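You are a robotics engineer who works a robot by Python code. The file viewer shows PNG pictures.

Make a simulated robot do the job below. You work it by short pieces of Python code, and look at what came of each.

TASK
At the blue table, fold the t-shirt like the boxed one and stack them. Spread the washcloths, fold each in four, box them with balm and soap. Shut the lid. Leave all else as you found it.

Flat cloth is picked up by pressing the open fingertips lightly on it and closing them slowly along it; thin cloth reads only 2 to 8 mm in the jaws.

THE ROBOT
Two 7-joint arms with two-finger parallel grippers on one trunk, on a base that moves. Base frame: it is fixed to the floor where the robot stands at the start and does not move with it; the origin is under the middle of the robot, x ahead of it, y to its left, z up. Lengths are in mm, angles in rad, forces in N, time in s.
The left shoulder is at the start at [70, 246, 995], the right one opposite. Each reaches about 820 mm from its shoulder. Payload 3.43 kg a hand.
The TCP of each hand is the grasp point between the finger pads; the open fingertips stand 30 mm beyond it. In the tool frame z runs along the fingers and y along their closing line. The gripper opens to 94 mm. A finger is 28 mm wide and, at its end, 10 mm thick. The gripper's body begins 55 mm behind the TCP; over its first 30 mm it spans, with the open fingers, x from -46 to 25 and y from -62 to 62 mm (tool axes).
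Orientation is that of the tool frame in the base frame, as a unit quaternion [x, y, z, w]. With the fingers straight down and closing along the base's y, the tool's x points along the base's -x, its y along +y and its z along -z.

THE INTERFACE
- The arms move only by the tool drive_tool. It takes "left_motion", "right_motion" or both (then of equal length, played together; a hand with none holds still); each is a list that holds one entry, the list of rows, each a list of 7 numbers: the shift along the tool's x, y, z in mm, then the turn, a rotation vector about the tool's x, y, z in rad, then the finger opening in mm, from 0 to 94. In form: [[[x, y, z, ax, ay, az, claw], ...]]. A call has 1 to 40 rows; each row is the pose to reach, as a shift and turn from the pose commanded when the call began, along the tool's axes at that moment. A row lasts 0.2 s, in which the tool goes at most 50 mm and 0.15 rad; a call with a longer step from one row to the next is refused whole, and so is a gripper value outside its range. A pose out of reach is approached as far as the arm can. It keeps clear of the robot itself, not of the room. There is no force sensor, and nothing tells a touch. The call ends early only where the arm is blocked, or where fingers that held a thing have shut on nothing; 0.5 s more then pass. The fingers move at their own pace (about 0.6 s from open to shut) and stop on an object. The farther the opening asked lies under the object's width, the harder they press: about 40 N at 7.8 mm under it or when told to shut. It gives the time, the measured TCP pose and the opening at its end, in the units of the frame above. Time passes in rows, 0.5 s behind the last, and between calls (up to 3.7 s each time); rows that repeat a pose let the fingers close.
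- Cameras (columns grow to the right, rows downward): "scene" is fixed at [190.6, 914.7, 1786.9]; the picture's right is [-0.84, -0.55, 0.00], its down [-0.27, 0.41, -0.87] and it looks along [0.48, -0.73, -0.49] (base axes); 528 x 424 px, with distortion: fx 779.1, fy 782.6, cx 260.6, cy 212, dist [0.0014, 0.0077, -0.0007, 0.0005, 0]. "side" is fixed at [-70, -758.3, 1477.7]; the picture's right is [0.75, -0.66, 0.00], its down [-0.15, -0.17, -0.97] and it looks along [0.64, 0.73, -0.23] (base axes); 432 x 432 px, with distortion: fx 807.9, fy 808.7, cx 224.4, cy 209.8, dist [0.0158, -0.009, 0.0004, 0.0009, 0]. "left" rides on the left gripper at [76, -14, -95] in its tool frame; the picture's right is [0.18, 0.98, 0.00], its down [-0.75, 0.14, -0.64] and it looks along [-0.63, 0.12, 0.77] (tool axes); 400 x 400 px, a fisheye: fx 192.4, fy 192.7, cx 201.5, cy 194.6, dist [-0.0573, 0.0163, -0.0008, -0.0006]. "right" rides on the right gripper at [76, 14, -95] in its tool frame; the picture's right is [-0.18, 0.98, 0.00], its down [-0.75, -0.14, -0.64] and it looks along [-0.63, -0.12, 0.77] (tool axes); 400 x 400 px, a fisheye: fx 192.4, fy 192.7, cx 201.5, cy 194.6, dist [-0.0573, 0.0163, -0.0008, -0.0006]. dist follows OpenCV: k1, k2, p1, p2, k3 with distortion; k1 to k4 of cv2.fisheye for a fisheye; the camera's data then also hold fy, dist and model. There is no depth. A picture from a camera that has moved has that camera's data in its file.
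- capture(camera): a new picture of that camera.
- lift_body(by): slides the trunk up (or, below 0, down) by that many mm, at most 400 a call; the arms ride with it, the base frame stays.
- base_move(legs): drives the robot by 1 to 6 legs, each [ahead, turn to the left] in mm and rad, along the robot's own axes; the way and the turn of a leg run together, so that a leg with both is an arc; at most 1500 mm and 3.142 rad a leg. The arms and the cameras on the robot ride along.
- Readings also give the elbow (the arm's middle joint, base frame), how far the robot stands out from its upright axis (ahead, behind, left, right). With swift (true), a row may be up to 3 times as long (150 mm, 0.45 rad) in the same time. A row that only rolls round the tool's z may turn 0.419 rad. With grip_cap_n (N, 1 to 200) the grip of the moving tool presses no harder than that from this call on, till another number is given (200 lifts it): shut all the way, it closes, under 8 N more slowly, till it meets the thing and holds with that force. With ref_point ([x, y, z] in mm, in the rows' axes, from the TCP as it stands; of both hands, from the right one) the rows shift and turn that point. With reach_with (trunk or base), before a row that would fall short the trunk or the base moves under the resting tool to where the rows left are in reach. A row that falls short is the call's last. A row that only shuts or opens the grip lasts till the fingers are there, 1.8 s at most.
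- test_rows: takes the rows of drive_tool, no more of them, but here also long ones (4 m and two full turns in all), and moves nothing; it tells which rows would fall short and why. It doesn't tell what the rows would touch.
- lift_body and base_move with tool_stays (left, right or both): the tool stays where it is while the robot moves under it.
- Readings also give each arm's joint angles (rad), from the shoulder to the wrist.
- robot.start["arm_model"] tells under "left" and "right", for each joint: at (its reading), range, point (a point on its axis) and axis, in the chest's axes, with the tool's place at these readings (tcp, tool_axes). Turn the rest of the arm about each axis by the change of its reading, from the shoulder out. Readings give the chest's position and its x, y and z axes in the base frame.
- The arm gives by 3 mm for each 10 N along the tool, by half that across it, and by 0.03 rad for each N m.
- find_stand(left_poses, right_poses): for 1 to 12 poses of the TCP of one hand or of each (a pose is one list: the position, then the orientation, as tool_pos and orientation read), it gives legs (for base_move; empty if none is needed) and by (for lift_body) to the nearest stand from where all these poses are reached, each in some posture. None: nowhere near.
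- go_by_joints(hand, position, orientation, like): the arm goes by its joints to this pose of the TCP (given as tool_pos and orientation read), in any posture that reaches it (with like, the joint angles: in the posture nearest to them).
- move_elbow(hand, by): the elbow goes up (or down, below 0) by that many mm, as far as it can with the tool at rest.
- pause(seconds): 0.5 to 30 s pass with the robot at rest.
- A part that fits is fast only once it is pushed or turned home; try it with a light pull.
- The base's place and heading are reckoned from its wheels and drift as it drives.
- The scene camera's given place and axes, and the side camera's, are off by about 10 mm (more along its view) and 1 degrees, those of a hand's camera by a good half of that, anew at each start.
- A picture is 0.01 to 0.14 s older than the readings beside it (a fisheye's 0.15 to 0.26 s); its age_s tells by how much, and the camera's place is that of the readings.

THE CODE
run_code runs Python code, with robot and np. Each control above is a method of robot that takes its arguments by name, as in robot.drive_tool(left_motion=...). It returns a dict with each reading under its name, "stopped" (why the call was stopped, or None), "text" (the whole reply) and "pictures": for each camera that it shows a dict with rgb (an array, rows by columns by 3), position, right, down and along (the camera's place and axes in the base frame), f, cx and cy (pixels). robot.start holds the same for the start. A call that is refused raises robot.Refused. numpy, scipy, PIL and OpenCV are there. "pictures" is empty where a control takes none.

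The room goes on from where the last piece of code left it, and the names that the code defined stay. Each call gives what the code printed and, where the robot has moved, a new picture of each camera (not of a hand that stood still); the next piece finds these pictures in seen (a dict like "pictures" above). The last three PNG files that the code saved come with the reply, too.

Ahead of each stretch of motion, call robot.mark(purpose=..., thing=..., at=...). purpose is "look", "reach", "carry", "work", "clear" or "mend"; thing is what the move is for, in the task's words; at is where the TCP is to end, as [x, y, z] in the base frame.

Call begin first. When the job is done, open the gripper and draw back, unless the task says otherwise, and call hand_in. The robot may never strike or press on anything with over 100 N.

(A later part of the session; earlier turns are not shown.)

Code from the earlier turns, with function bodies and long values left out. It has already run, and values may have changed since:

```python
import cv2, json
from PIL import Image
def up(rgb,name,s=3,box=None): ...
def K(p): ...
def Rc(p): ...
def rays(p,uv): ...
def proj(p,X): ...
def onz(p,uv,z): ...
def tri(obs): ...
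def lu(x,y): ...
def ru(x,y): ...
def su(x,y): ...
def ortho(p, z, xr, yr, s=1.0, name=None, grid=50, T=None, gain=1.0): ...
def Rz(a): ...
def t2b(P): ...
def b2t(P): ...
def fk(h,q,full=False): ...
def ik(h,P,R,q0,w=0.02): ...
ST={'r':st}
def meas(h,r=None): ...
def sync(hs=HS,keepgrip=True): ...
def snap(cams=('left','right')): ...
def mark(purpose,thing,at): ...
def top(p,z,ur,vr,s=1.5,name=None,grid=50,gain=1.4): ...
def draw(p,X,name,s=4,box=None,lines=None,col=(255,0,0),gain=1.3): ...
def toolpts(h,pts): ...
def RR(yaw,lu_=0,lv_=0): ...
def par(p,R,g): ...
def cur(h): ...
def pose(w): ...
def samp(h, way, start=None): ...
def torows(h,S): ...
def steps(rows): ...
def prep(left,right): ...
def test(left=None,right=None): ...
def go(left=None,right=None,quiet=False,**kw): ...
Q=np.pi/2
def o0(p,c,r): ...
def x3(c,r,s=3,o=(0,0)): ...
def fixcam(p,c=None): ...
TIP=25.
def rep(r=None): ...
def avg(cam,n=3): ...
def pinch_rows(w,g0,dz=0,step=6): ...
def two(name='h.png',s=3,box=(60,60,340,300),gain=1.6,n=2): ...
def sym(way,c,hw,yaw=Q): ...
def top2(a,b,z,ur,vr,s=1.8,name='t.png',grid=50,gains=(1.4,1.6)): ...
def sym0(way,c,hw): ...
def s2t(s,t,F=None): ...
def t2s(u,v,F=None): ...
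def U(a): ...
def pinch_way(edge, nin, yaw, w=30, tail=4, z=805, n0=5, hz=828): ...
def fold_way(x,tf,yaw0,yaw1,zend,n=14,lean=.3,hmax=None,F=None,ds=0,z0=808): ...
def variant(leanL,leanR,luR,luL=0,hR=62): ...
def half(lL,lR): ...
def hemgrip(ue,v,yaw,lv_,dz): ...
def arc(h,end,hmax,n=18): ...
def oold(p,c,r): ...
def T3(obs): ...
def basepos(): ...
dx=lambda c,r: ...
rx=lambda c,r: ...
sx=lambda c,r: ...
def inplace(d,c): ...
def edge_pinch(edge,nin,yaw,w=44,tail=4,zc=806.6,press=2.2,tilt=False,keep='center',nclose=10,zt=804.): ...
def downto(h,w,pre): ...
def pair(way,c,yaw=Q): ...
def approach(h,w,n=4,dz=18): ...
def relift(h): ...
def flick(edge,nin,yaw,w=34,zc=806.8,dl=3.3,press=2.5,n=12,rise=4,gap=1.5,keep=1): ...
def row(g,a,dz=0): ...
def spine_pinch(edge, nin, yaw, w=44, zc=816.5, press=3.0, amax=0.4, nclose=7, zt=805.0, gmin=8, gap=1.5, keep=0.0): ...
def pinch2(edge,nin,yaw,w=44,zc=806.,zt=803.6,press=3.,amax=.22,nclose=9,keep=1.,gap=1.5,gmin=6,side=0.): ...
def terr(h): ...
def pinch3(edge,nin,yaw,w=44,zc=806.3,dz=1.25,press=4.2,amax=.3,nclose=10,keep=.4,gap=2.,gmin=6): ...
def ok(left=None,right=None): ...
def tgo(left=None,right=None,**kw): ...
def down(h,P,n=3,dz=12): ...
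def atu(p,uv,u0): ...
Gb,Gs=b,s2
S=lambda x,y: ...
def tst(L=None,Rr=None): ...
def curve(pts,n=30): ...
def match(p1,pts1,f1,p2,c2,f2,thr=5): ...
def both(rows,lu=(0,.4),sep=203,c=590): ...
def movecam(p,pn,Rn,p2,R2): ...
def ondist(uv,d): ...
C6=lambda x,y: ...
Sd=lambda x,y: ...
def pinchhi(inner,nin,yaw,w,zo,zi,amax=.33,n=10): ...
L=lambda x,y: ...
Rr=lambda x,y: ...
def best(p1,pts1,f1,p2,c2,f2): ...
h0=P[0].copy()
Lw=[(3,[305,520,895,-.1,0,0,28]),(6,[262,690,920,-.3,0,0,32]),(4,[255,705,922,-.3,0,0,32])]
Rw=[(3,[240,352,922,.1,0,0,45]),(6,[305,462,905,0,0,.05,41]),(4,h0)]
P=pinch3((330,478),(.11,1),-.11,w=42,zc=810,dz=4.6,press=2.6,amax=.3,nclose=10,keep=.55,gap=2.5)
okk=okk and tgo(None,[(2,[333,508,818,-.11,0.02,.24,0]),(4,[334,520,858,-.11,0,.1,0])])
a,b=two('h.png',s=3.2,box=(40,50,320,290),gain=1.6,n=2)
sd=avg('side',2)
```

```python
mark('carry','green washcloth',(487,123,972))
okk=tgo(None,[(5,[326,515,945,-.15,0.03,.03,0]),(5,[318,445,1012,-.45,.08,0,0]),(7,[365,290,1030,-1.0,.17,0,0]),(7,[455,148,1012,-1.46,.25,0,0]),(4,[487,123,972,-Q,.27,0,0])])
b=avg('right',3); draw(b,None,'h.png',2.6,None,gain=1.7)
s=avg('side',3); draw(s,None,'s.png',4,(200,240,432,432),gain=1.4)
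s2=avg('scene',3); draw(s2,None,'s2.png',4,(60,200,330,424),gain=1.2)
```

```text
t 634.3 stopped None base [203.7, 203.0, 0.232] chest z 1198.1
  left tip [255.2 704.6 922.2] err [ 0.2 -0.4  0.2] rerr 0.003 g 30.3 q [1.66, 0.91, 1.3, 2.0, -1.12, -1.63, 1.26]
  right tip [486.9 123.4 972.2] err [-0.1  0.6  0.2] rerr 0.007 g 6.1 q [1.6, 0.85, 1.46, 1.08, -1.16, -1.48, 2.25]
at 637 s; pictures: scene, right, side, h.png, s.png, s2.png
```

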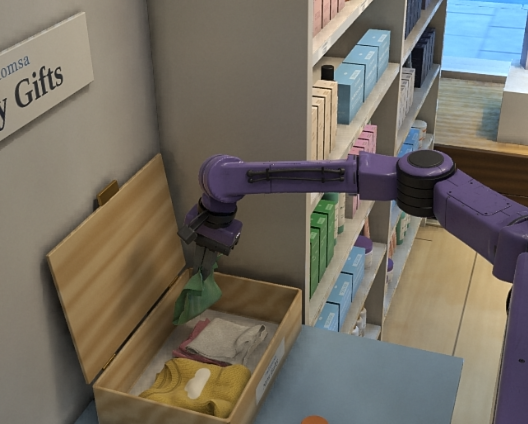

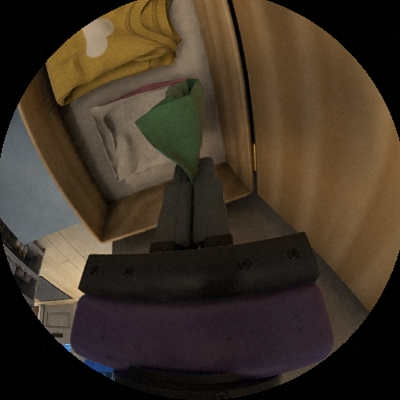

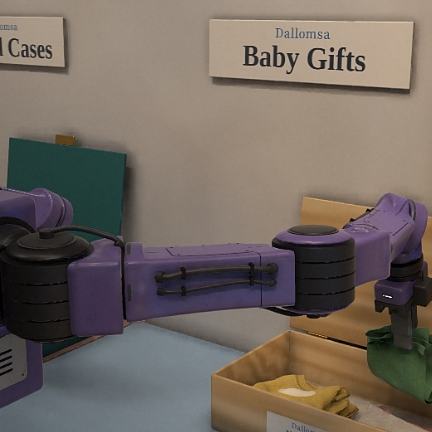

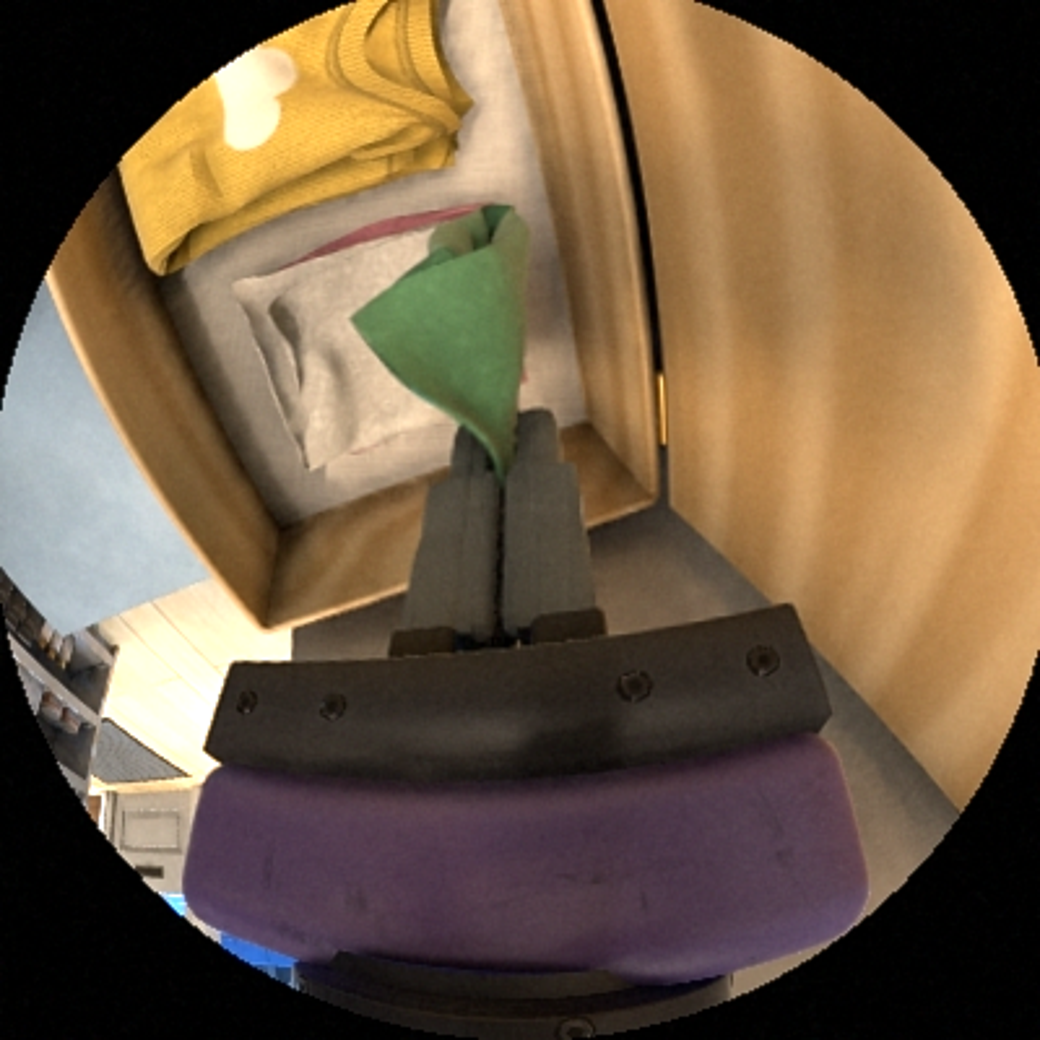

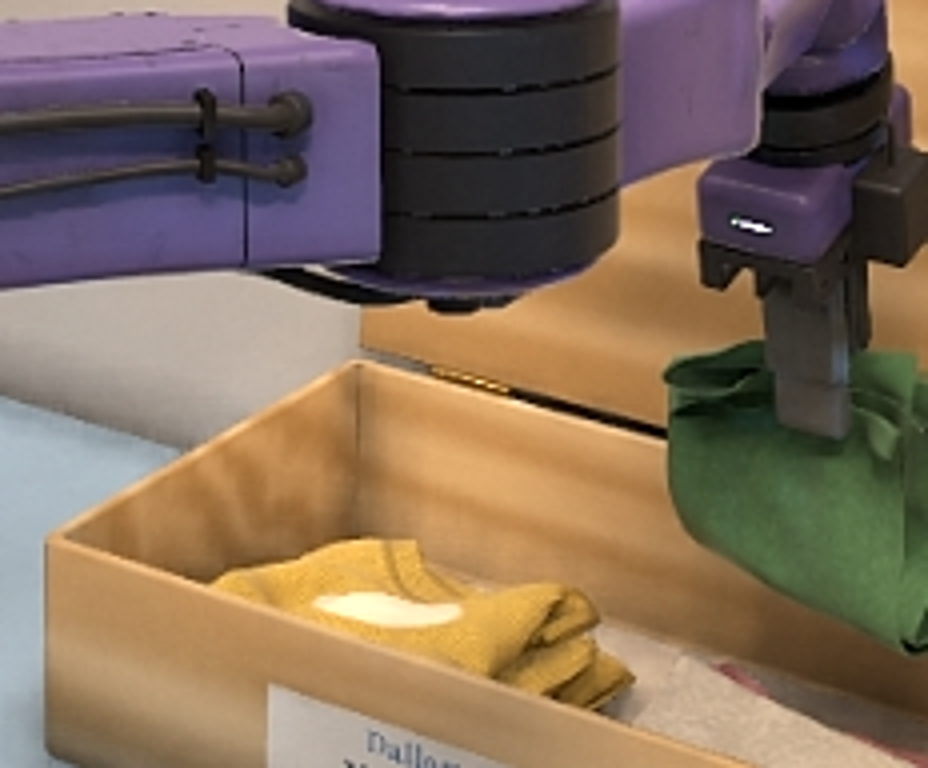

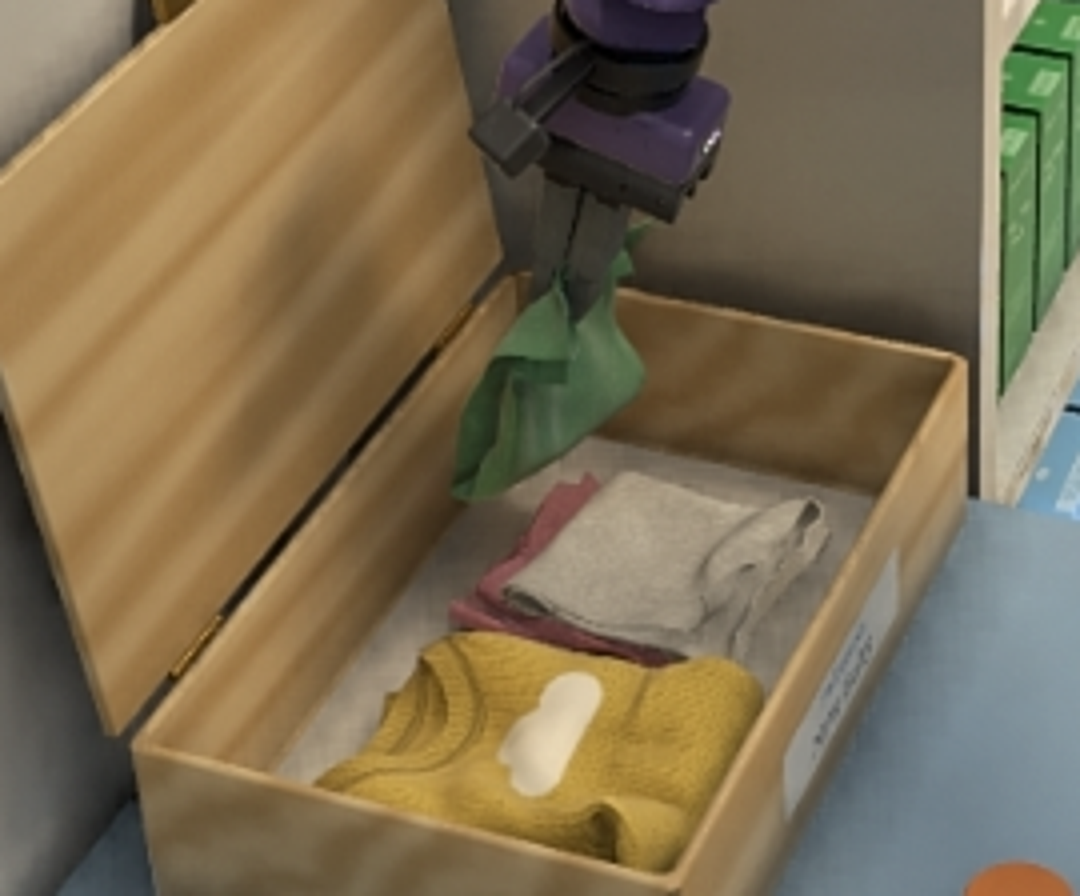

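```python
print(T3([(b,(510/2.6,207/2.6)),(s2,(458/4+60,497/4+200))]))
print(T3([(s,(910/4+200,652/4+240)),(s2,(640/4+60,385/4+200))]))
print(T3([(b,(353/2.6,318/2.6)),(s2,(567/4+60,362/4+200))]))
```

```text
(array([516. , 185.2, 893.6]), [4.1, 4.1])
(array([469.4,  68.1, 888.1]), [1.6, 1.6])
(array([456.7, 178. , 978.7]), [1.0, 1.0])
at 637 s; pictures: none, as the robot has not moved
```

```python
mark('carry','green washcloth',(424,123,850))
okk=tgo(None,[(4,[511,123,922,-Q,.4,0,0]),(2,[490,123,912,-Q,.38,0,0]),(2,[460,123,895,-Q,.35,0,0]),(2,[435,123,868,-Q,.31,0,0]),(2,[424,123,850,-Q,.28,0,0])])
b=avg('right',3); draw(b,None,'h.png',2.6,None,gain=1.9)
s2=avg('scene',3); draw(s2,None,'s2.png',8,(155,280,290,380),gain=1.4)
```

```text
t 639.9 stopped None base [203.7, 203.0, 0.232] chest z 1194.3
  left tip [255.2 704.6 922.7] err [ 0.2 -0.4  0.7] rerr 0.003 g 30.3 q [1.67, 0.91, 1.3, 2.0, -1.11, -1.64, 1.26]
  right tip [423.8 123.4 850.1] err [-0.2  0.4  0.1] rerr 0.002 g 6.1 q [1.47, 1.03, 1.31, 1.37, -1.36, -1.13, 2.29]
at 641 s; pictures: scene, right, side, h.png, s2.png
```

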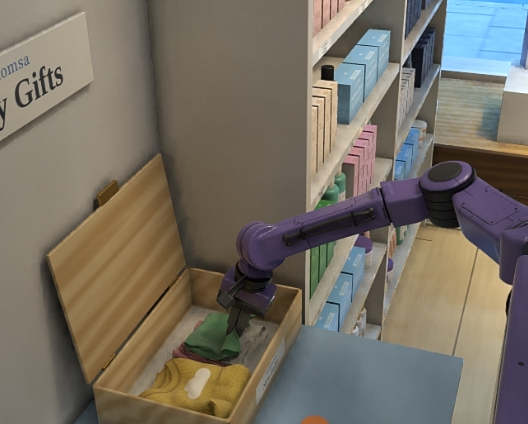

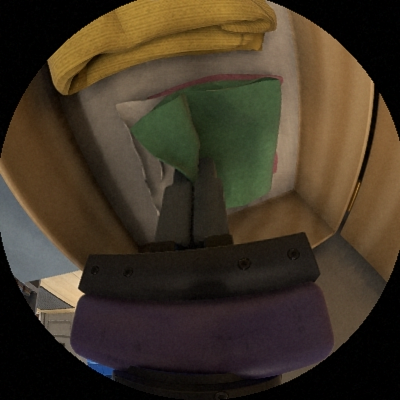

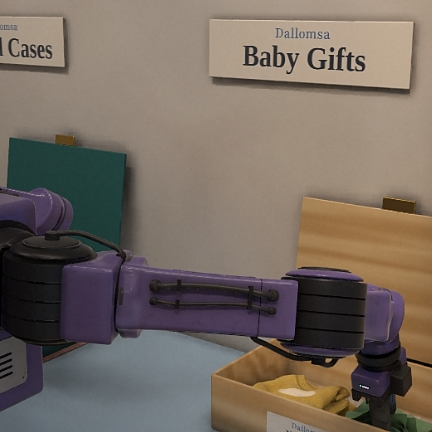

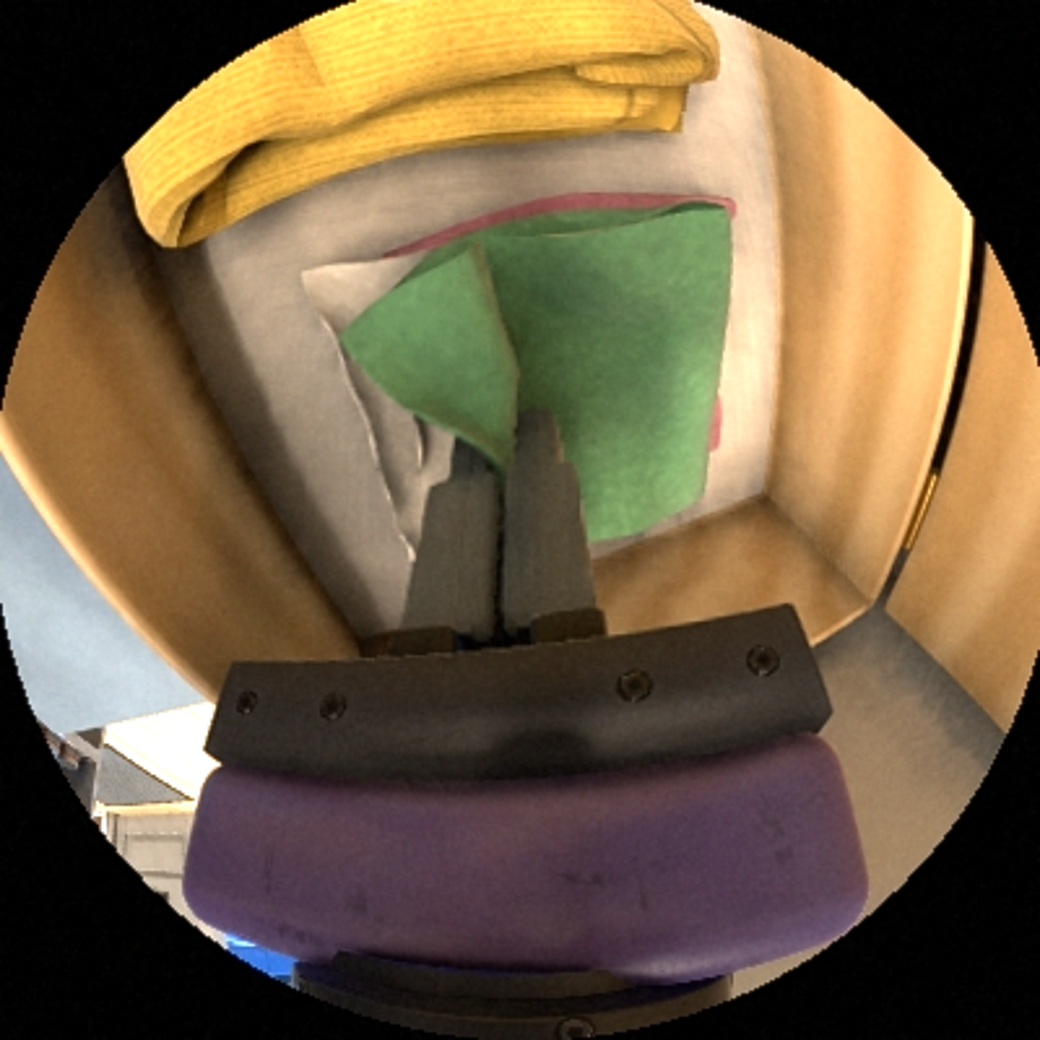

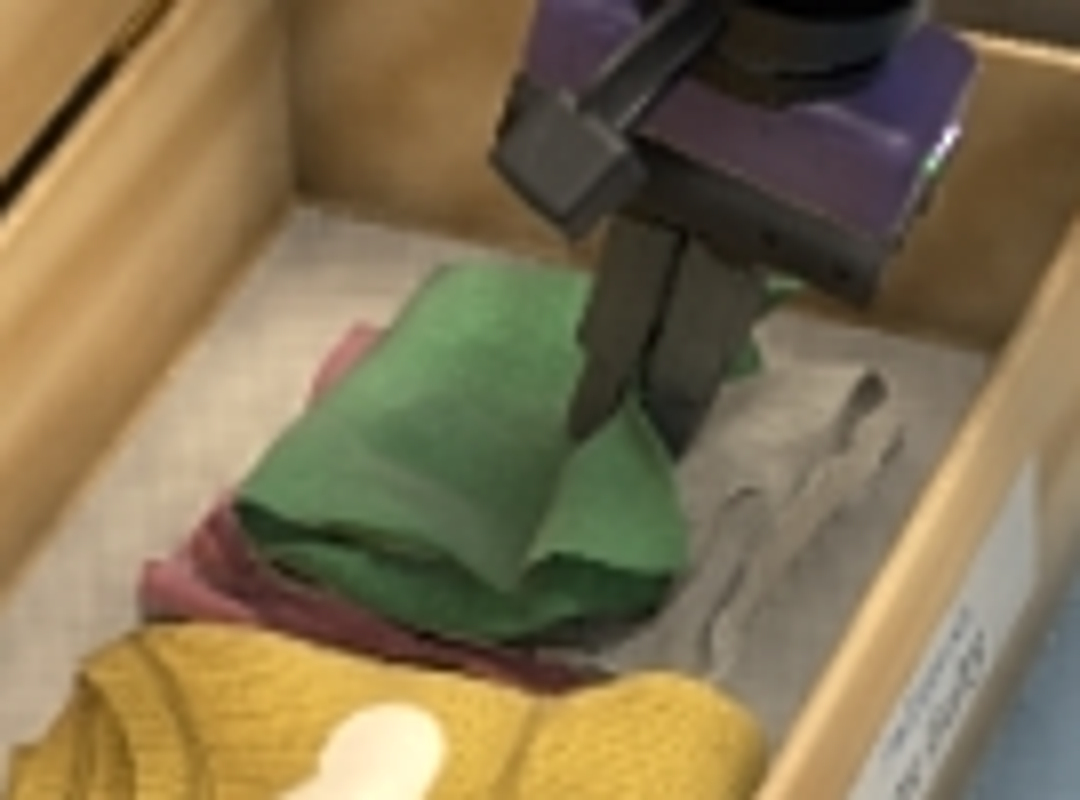

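```python
mark('clear','green washcloth',(380,130,935))
okk=tgo(None,[(2,[422,123,846,-Q,.26,0,20]),(1,[419,123,846,-Q,.23,0,20]),(4,[390,123,848,-Q,.1,0,20]),(4,[382,128,935,-Q,.05,0,30])])
b=avg('right',3); draw(b,None,'h.png',2.6,None,gain=1.7)
s2=avg('scene',3); draw(s2,None,'s2.png',8,(155,280,290,380),gain=1.4)
top(b,840,(320,560),(20,230),4,'t.png',20,1.9)
```

```text
t 644.6 stopped None base [203.7, 203.0, 0.232] chest z 1197.1
  left tip [255.1 704.5 922.4] err [ 0.1 -0.5  0.4] rerr 0.003 g 30.3 q [1.66, 0.91, 1.3, 2.0, -1.12, -1.63, 1.26]
  right tip [381.5 128.2 935.1] err [-0.5  0.2  0.1] rerr 0.003 g 28.3 q [1.62, 1.07, 1.37, 1.43, -1.05, -1.64, 2.44]
at 645 s; pictures: scene, right, side, h.png, s2.png, t.png
```

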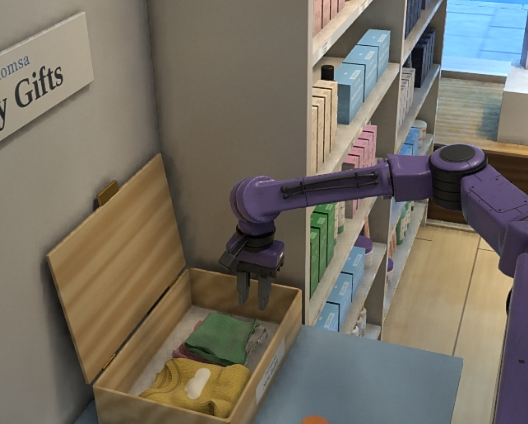

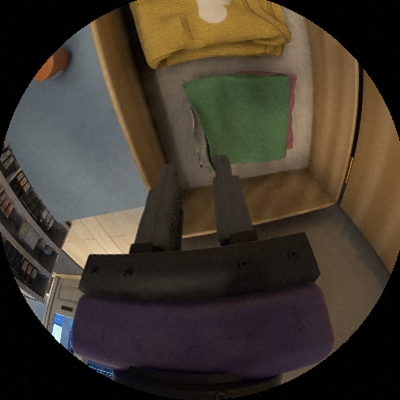

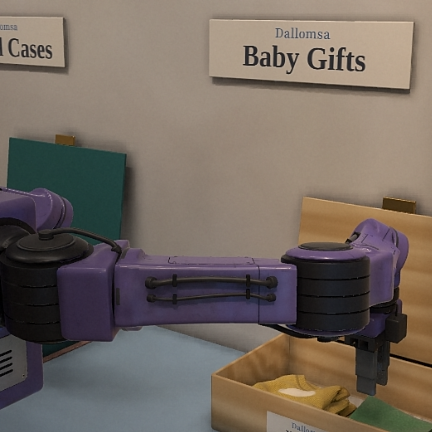

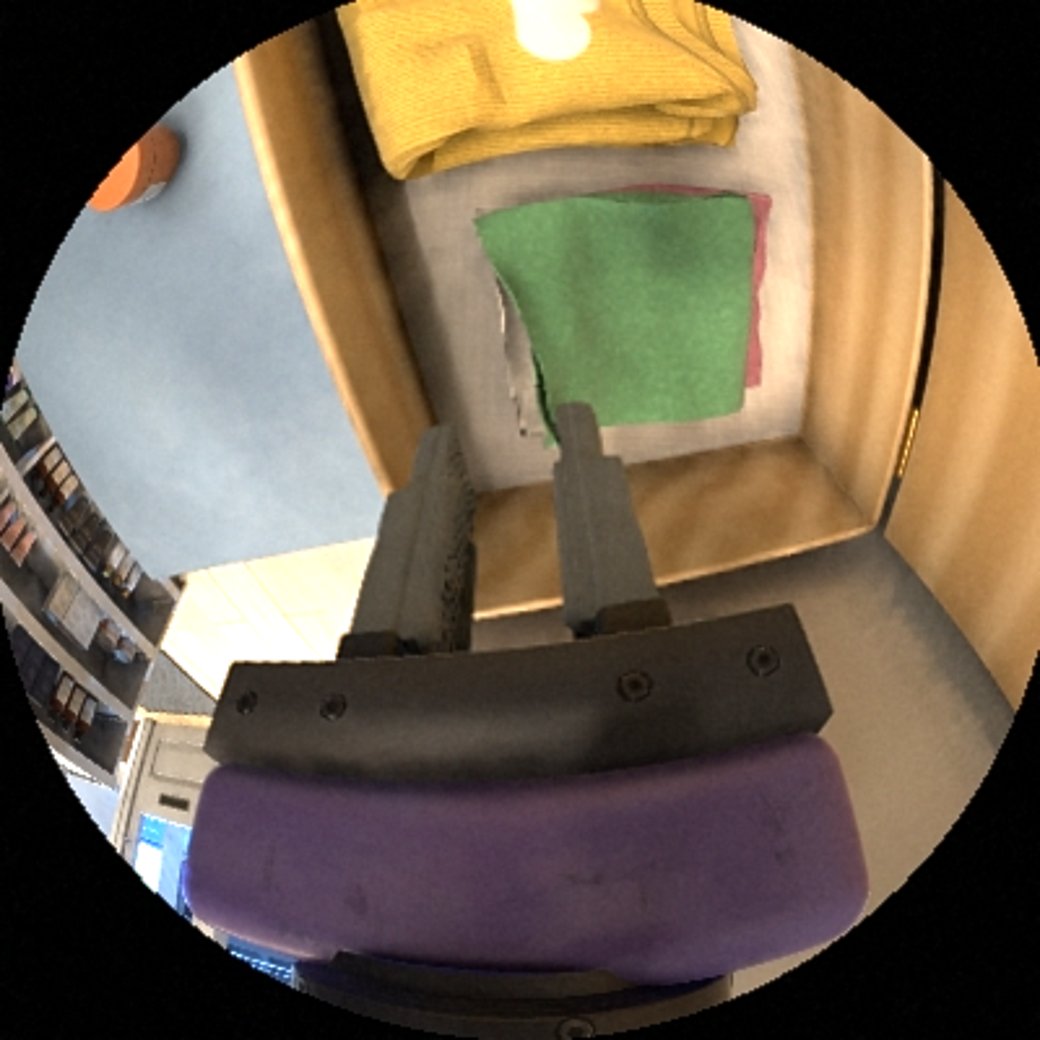

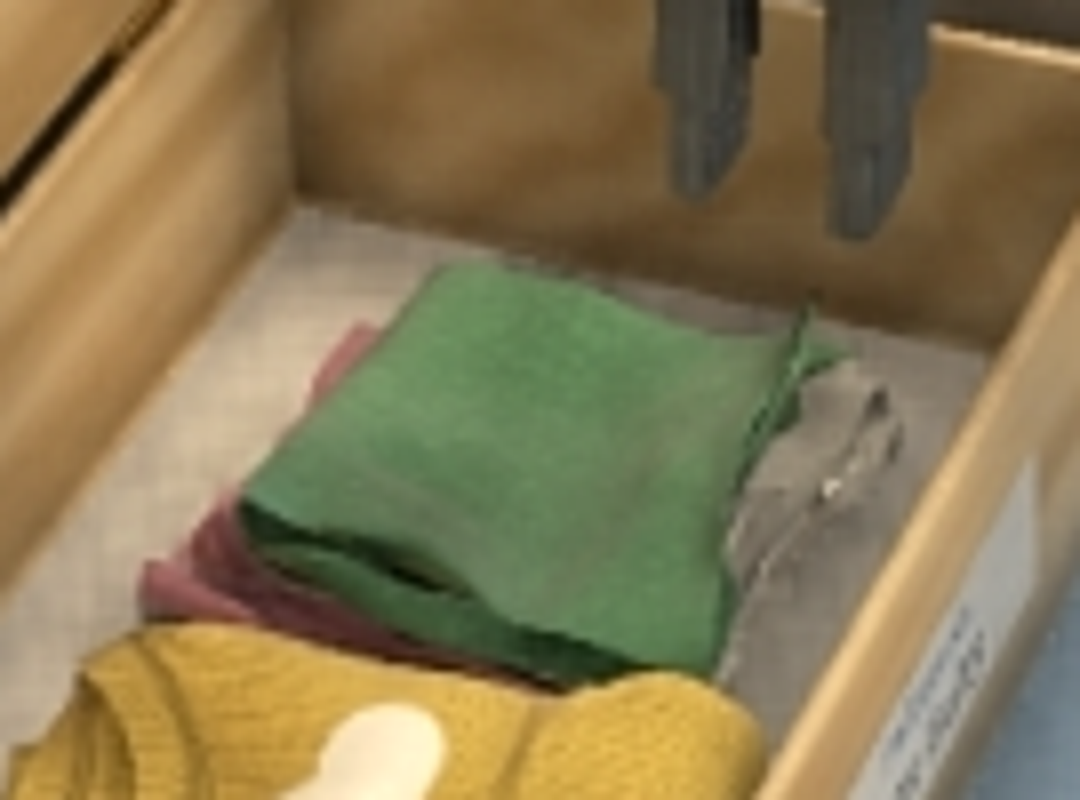

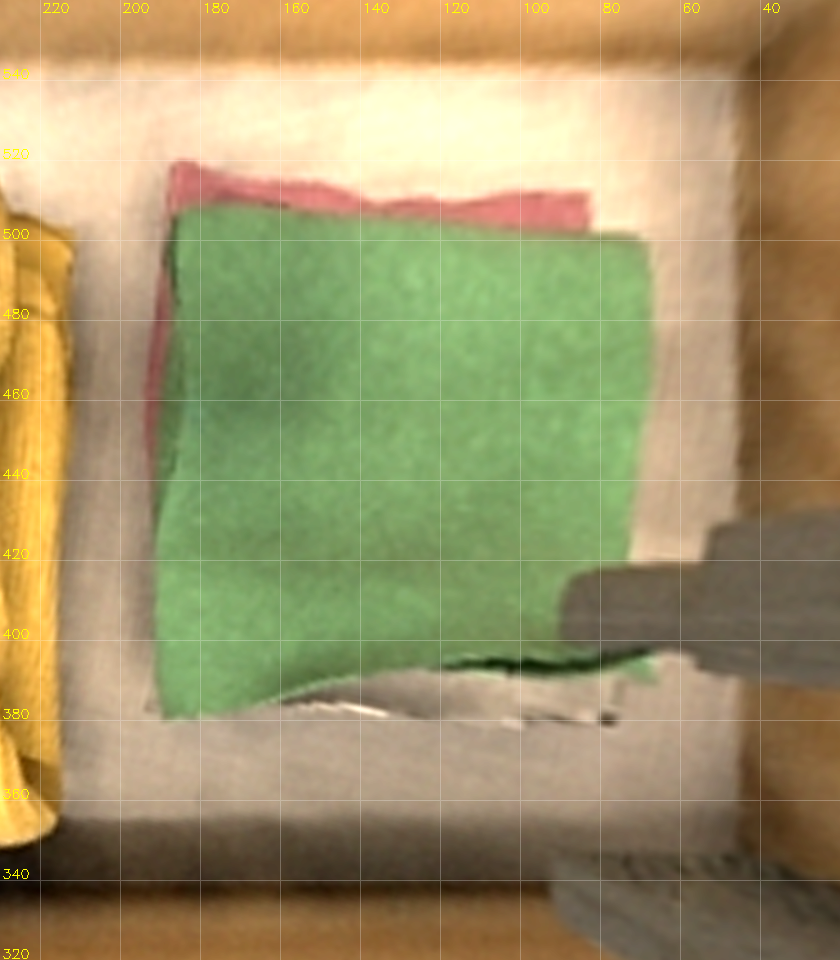

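```python
Bx=b
print('TIP',TIP)
mark('reach','balm',(208,297,821))
okk=tgo(None,[(5,[320,185,945,-1.05,.03,0,50]),(6,[232,280,915,-.3,0,0,72]),(4,[210,297,880,0,0,0,72])])
b=avg('right',4); draw(b,None,'h.png',2.6,None,gain=1.6)
s2=avg('scene',3); draw(s2,None,'s2.png',6,(250,340,400,424),gain=1.2)
```

```text
TIP 25.0
t 648.1 stopped None base [203.7, 203.0, 0.232] chest z 1196.5
  left tip [255.2 704.6 922.7] err [ 0.1 -0.4  0.7] rerr 0.003 g 30.3 q [1.66, 0.91, 1.3, 2.0, -1.12, -1.64, 1.26]
  right tip [209.1 296.5 880.8] err [-0.8 -0.4  0.8] rerr 0.008 g 72.3 q [1.48, 1.13, 1.35, 2.18, -1.3, -1.61, 1.56]
at 648 s; pictures: scene, right, side, h.png, s2.png
```

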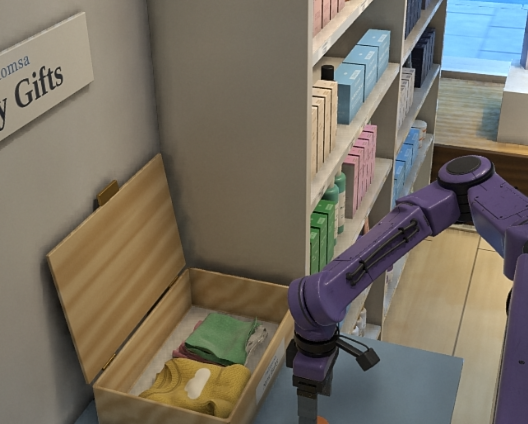

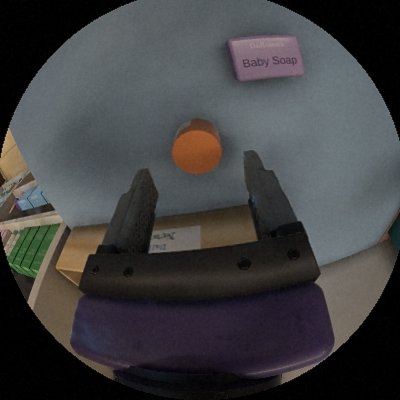

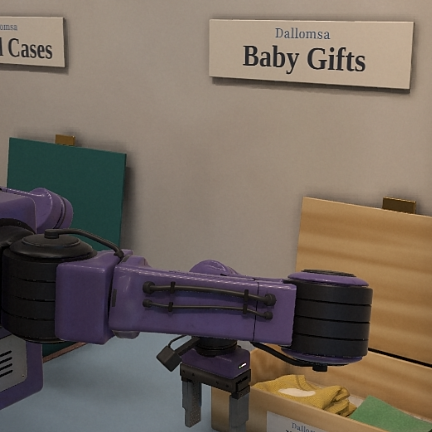

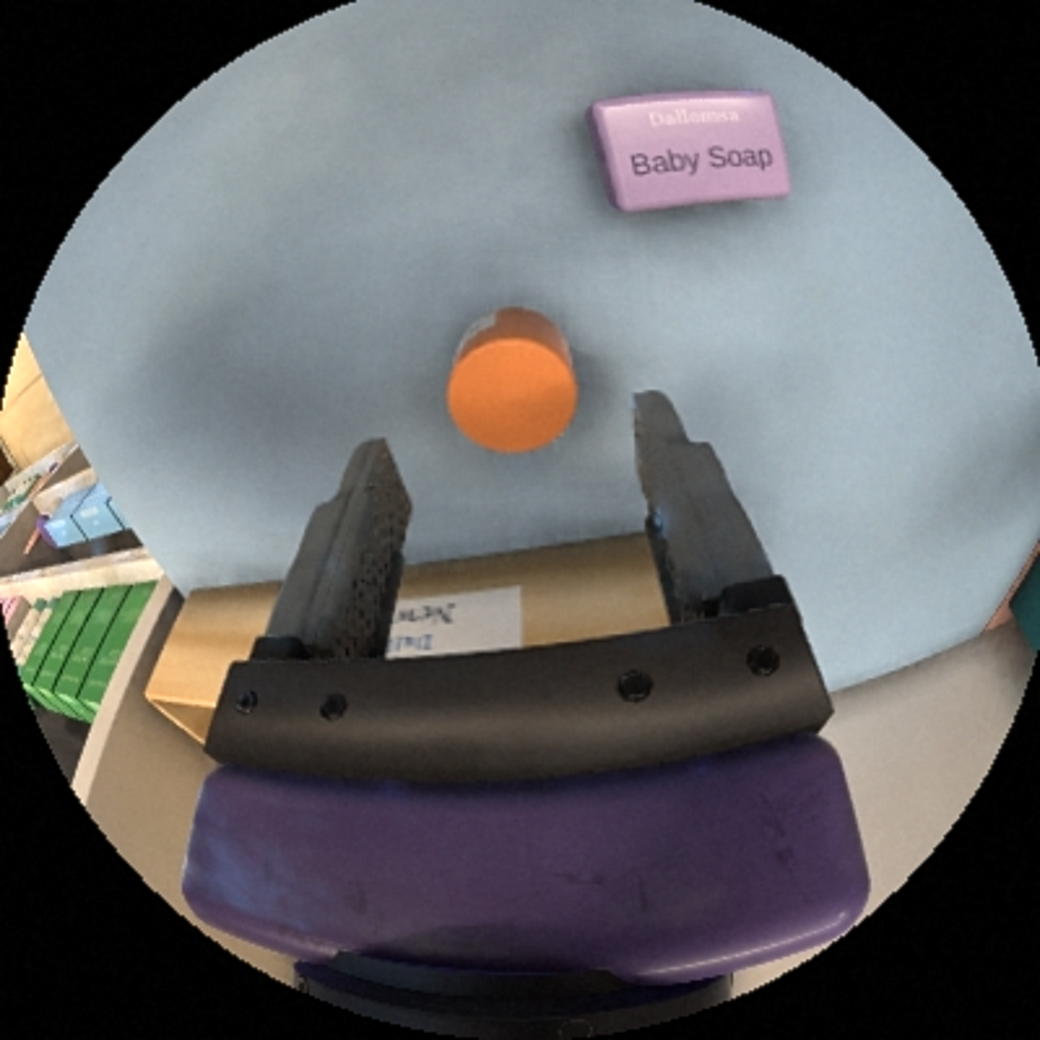

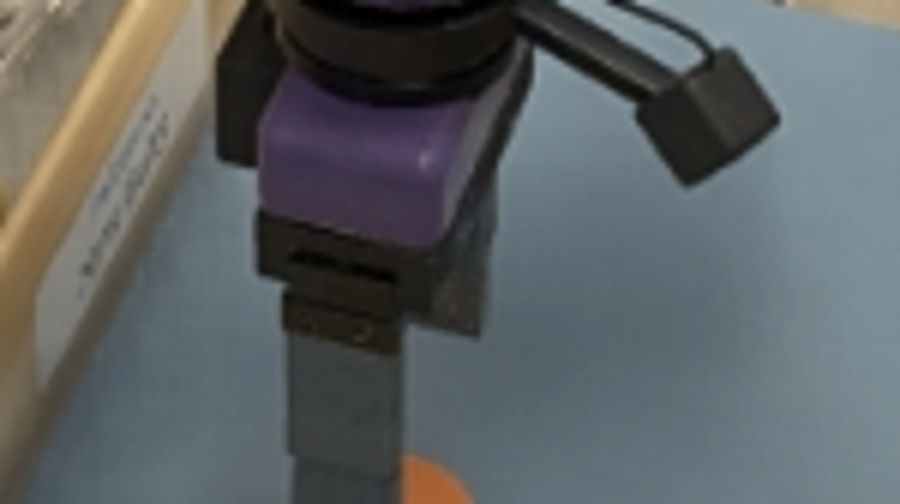

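```python
draw(b,None,'h.png',9,(160,105,235,185),gain=1.7)
draw(b,None,'h2.png',9,(215,25,315,95),gain=1.7)
im=cv2.resize(b['rgb'].astype(np.float32),None,fx=6,fy=6,interpolation=cv2.INTER_CUBIC)
r,g,bl=im[...,0],im[...,1],im[...,2]
m=((r-bl)>75)&(r>130); m[:100*6]=0; m[180*6:]=0; m[:,:160*6]=0; m[:,235*6:]=0
cs,_=cv2.findContours(m.astype(np.uint8),cv2.RETR_EXTERNAL,cv2.CHAIN_APPROX_NONE); c=max(cs,key=len)[:,0,:]; uv=(c+.5)/6-.5
for z in (840,845,850,855):
    X=np.array([b2t(x) for x in onz(b,uv[::5],z)])[:,:2]
    A=np.c_[2*X,np.ones(len(X))]; s_=np.linalg.lstsq(A,(X**2).sum(1),rcond=None)[0]; print(z,s_[:2].round(1),'D',2*np.sqrt(s_[2]+s_[0]**2+s_[1]**2).round(1))
print('bottom near',b2t(onz(b,np.array([513/2.6,307/2.6]),805)[0]))
top2(b,b,833,(80,170),(320,440),s=6,name='t.png',grid=10,gains=(1.4,1.9))
```

```text
840 [203.1 295.1] D 35.6
845 [200.9 295.7] D 34.4
850 [198.6 296.2] D 33.4
855 [196.3 296.8] D 32.4
bottom near [187.3 300.  805. ]
at 648 s; pictures: h.png, h2.png, t.png
```

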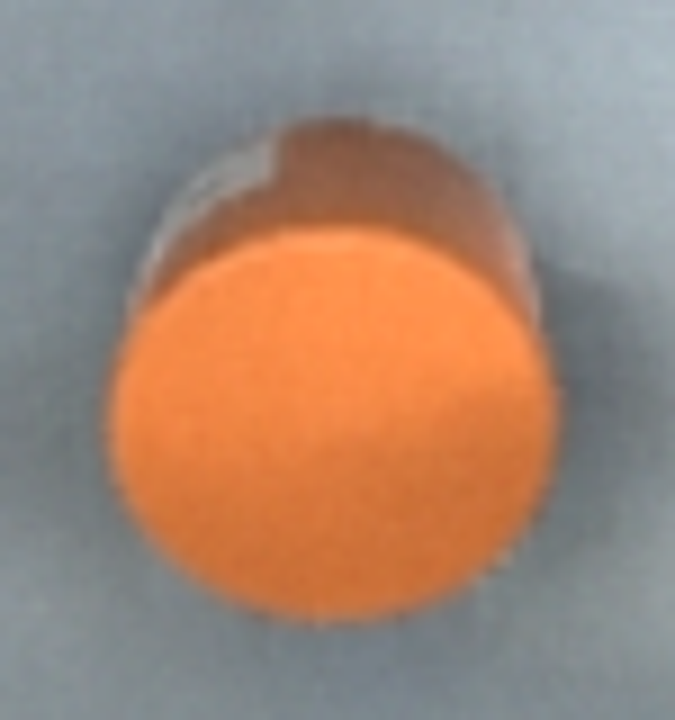

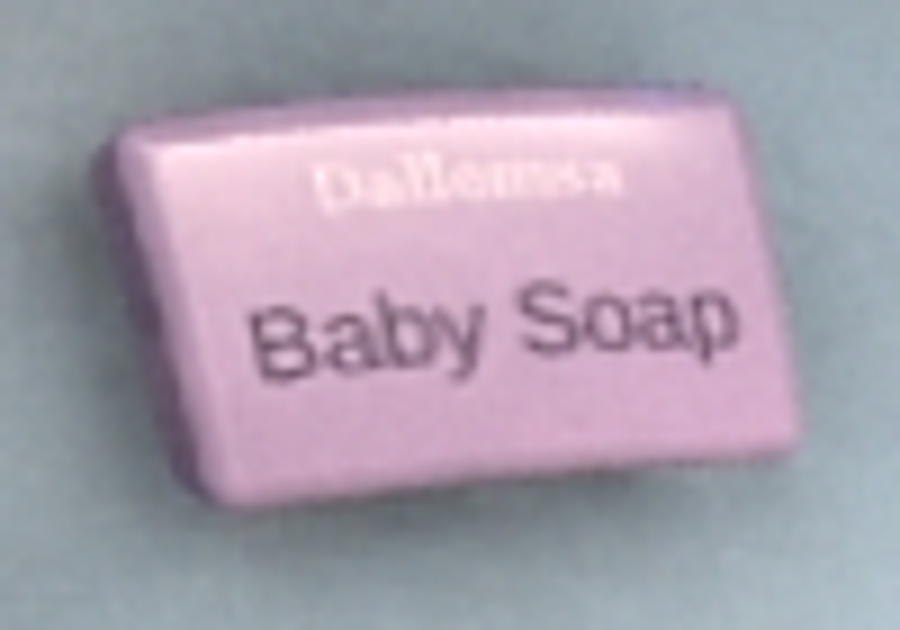

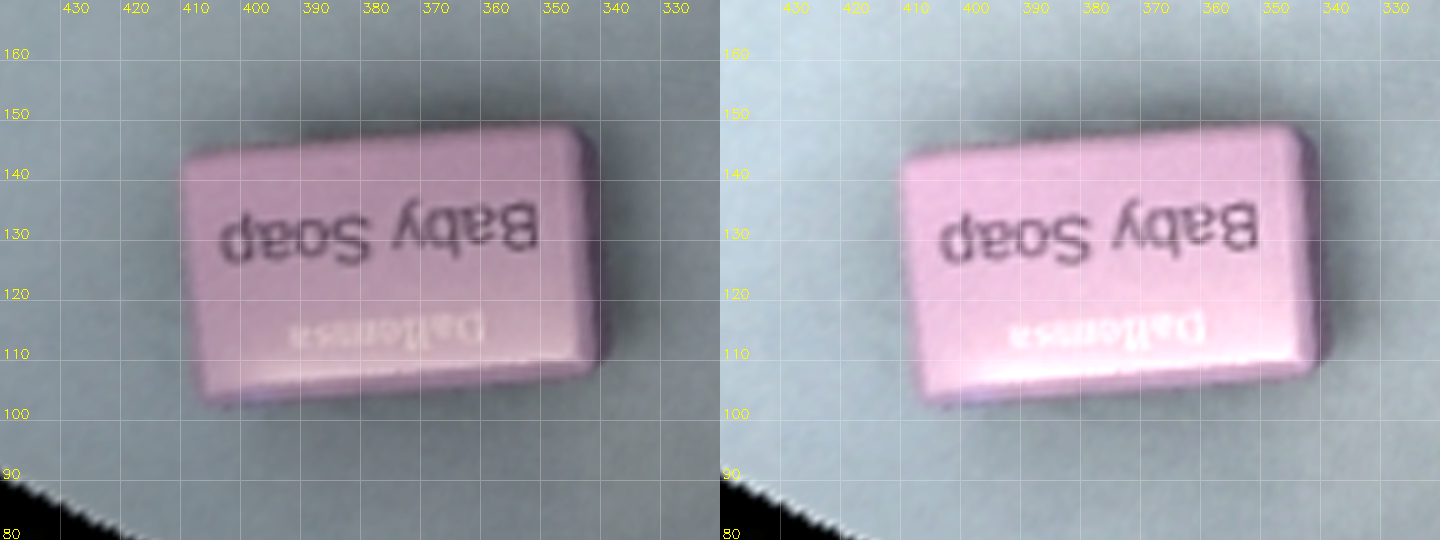

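```python
draw(Gb,None,'h.png',12,(280,190,345,250),gain=1.9)
def circ(p,box,zs,thr=(60,110)):
    im=cv2.resize(p['rgb'].astype(np.float32),None,fx=6,fy=6,interpolation=cv2.INTER_CUBIC); r,g,bl=im[...,0],im[...,1],im[...,2]
    m=np.zeros(r.shape,bool); x0,y0,x1,y1=[6*k for k in box]; m[y0:y1,x0:x1]=(((r-bl)>thr[0])&(r>thr[1]))[y0:y1,x0:x1]
    cs,_=cv2.findContours(m.astype(np.uint8),cv2.RETR_EXTERNAL,cv2.CHAIN_APPROX_NONE); c=max(cs,key=len)[:,0,:]; uv=(c+.5)/6-.5
    for z in zs:
        X=np.array([b2t(x) for x in onz(p,uv[::3],z)])[:,:2]
        A=np.c_[2*X,np.ones(len(X))]; s_=np.linalg.lstsq(A,(X**2).sum(1),rcond=None)[0]; print(z,s_[:2].round(1),'D',2*np.sqrt(s_[2]+s_[0]**2+s_[1]**2).round(1))
circ(Gb,(280,190,320,235),(830,835,840,845),(70,120)); print(); circ(b,(160,100,235,180),(830,835,840,845),(75,130))
top2(Gb,b,826,(80,170),(320,440),s=6,name='t.png',grid=10,gains=(1.9,1.5))
im=np.hstack([top(Bx,900,(300,400),(10,230),4,None,10,1.6),top(Bx,810,(300,400),(10,230),4,None,10,2.2)]); Image.fromarray(im).save('t2.png')
```

```text
830 [204.8 307.3] D 46.8
835 [207.9 301.2] D 45.8
840 [211.1 295. ] D 44.8
845 [214.2 288.9] D 43.8

830 [207.6 293.9] D 37.8
835 [205.4 294.5] D 36.6
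840 [203.1 295.1] D 35.6
845 [200.9 295.7] D 34.4
at 648 s; pictures: h.png, t.png, t2.png
```

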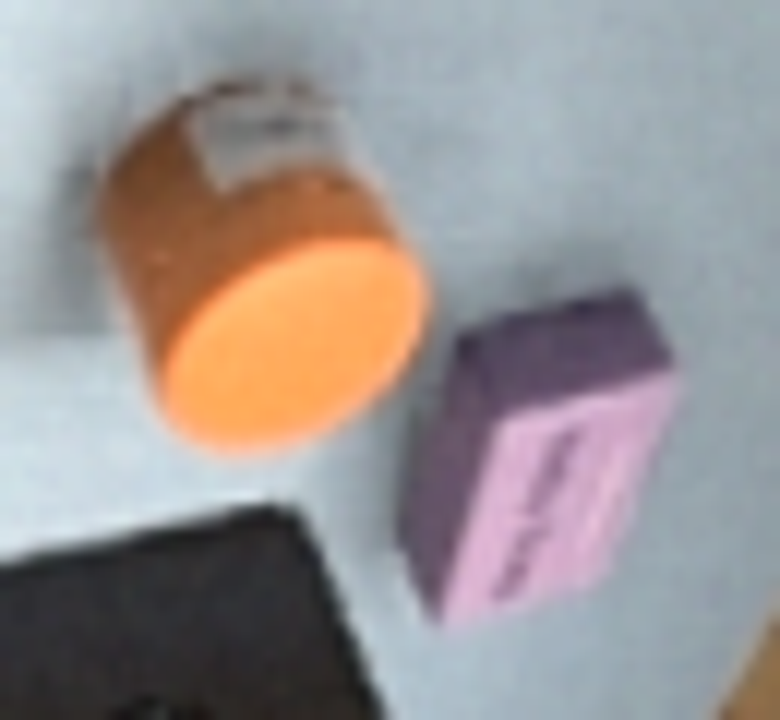

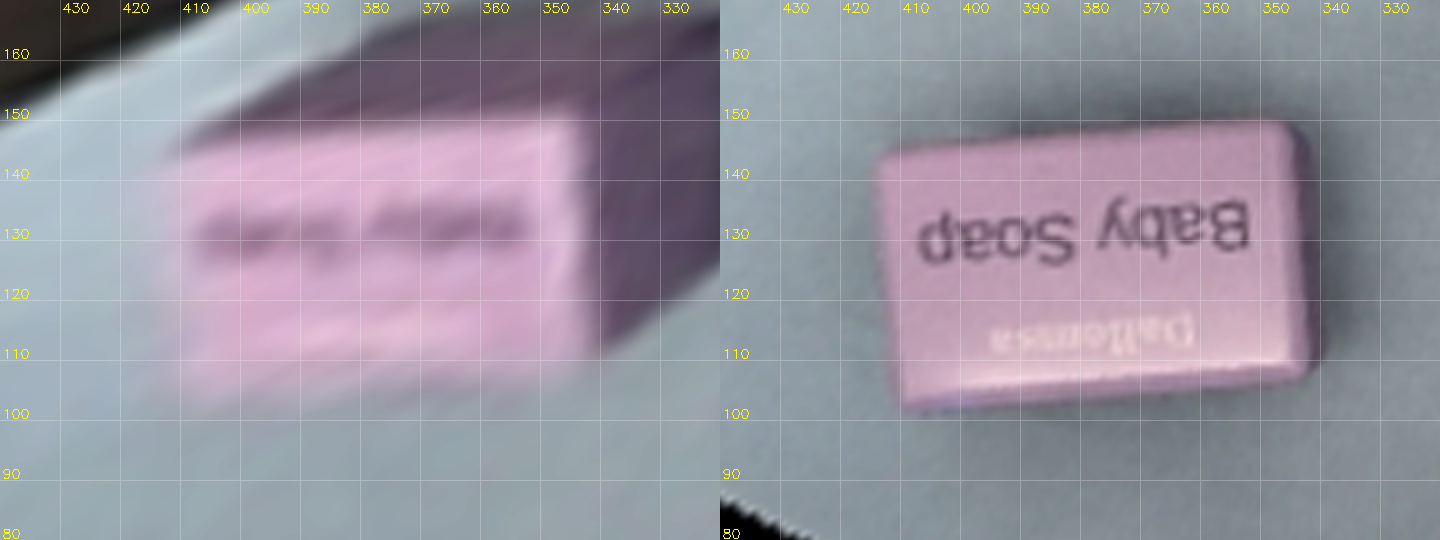

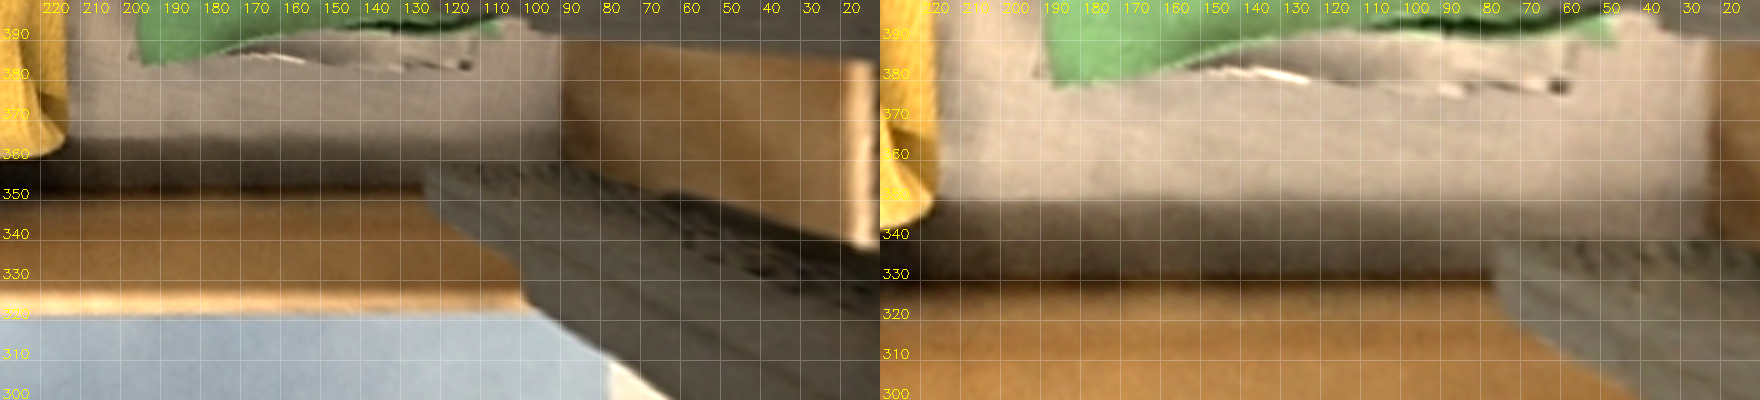

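```python
okk=tgo(None,[(3,[205,295,835,0,-.09,0,62]),(2,[205,295,816,0,-.1,0,56])])
okk=okk and tgo(None,[(1,[205,295,816,0,-.1,0,0]),(5,[205,295,816,0,-.1,0,0])],grip_cap_n=15)
print(ST['r']['right_gripper_width'])
if okk and 30<ST['r']['right_gripper_width']<45:
    mark('carry','balm',(353,171,821))
    okk=tgo(None,[(4,[215,285,905,0,-.1,0,0]),(4,[275,230,950,0,-.1,0,0]),(4,[350,174,935,0,-.1,0,0]),(4,[354,171,850,0,-.1,0,0])])
b=avg('right',3); draw(b,None,'h.png',2.6,None,gain=1.8)
s2=avg('scene',3); draw(s2,None,'s2.png',6,(150,260,320,410),gain=1.4)
```

```text
t 649.7 stopped None base [203.7, 203.0, 0.232] chest z 1196.0
  left tip [255.1 704.6 922.8] err [ 0.  -0.4  0.8] rerr 0.003 g 30.3 q [1.66, 0.91, 1.3, 2.0, -1.11, -1.64, 1.26]
  right tip [203.8 294.5 816.3] err [-1.2 -0.5  0.3] rerr 0.003 g 55.4 q [1.36, 1.05, 1.3, 2.03, -1.35, -1.52, 1.48]
t 652.1 stopped None base [203.7, 203.0, 0.232] chest z 1196.0
  left tip [255.1 704.6 922.7] err [ 0.  -0.4  0.7] rerr 0.003 g 30.3 q [1.66, 0.91, 1.3, 2.0, -1.11, -1.64, 1.26]
  right tip [204.2 294.4 816.2] err [-0.8 -0.6  0.2] rerr 0.003 g 47.2 q [1.36, 1.05, 1.3, 2.03, -1.35, -1.52, 1.48]
47.2
at 652 s; pictures: scene, right, side, h.png, s2.png
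```

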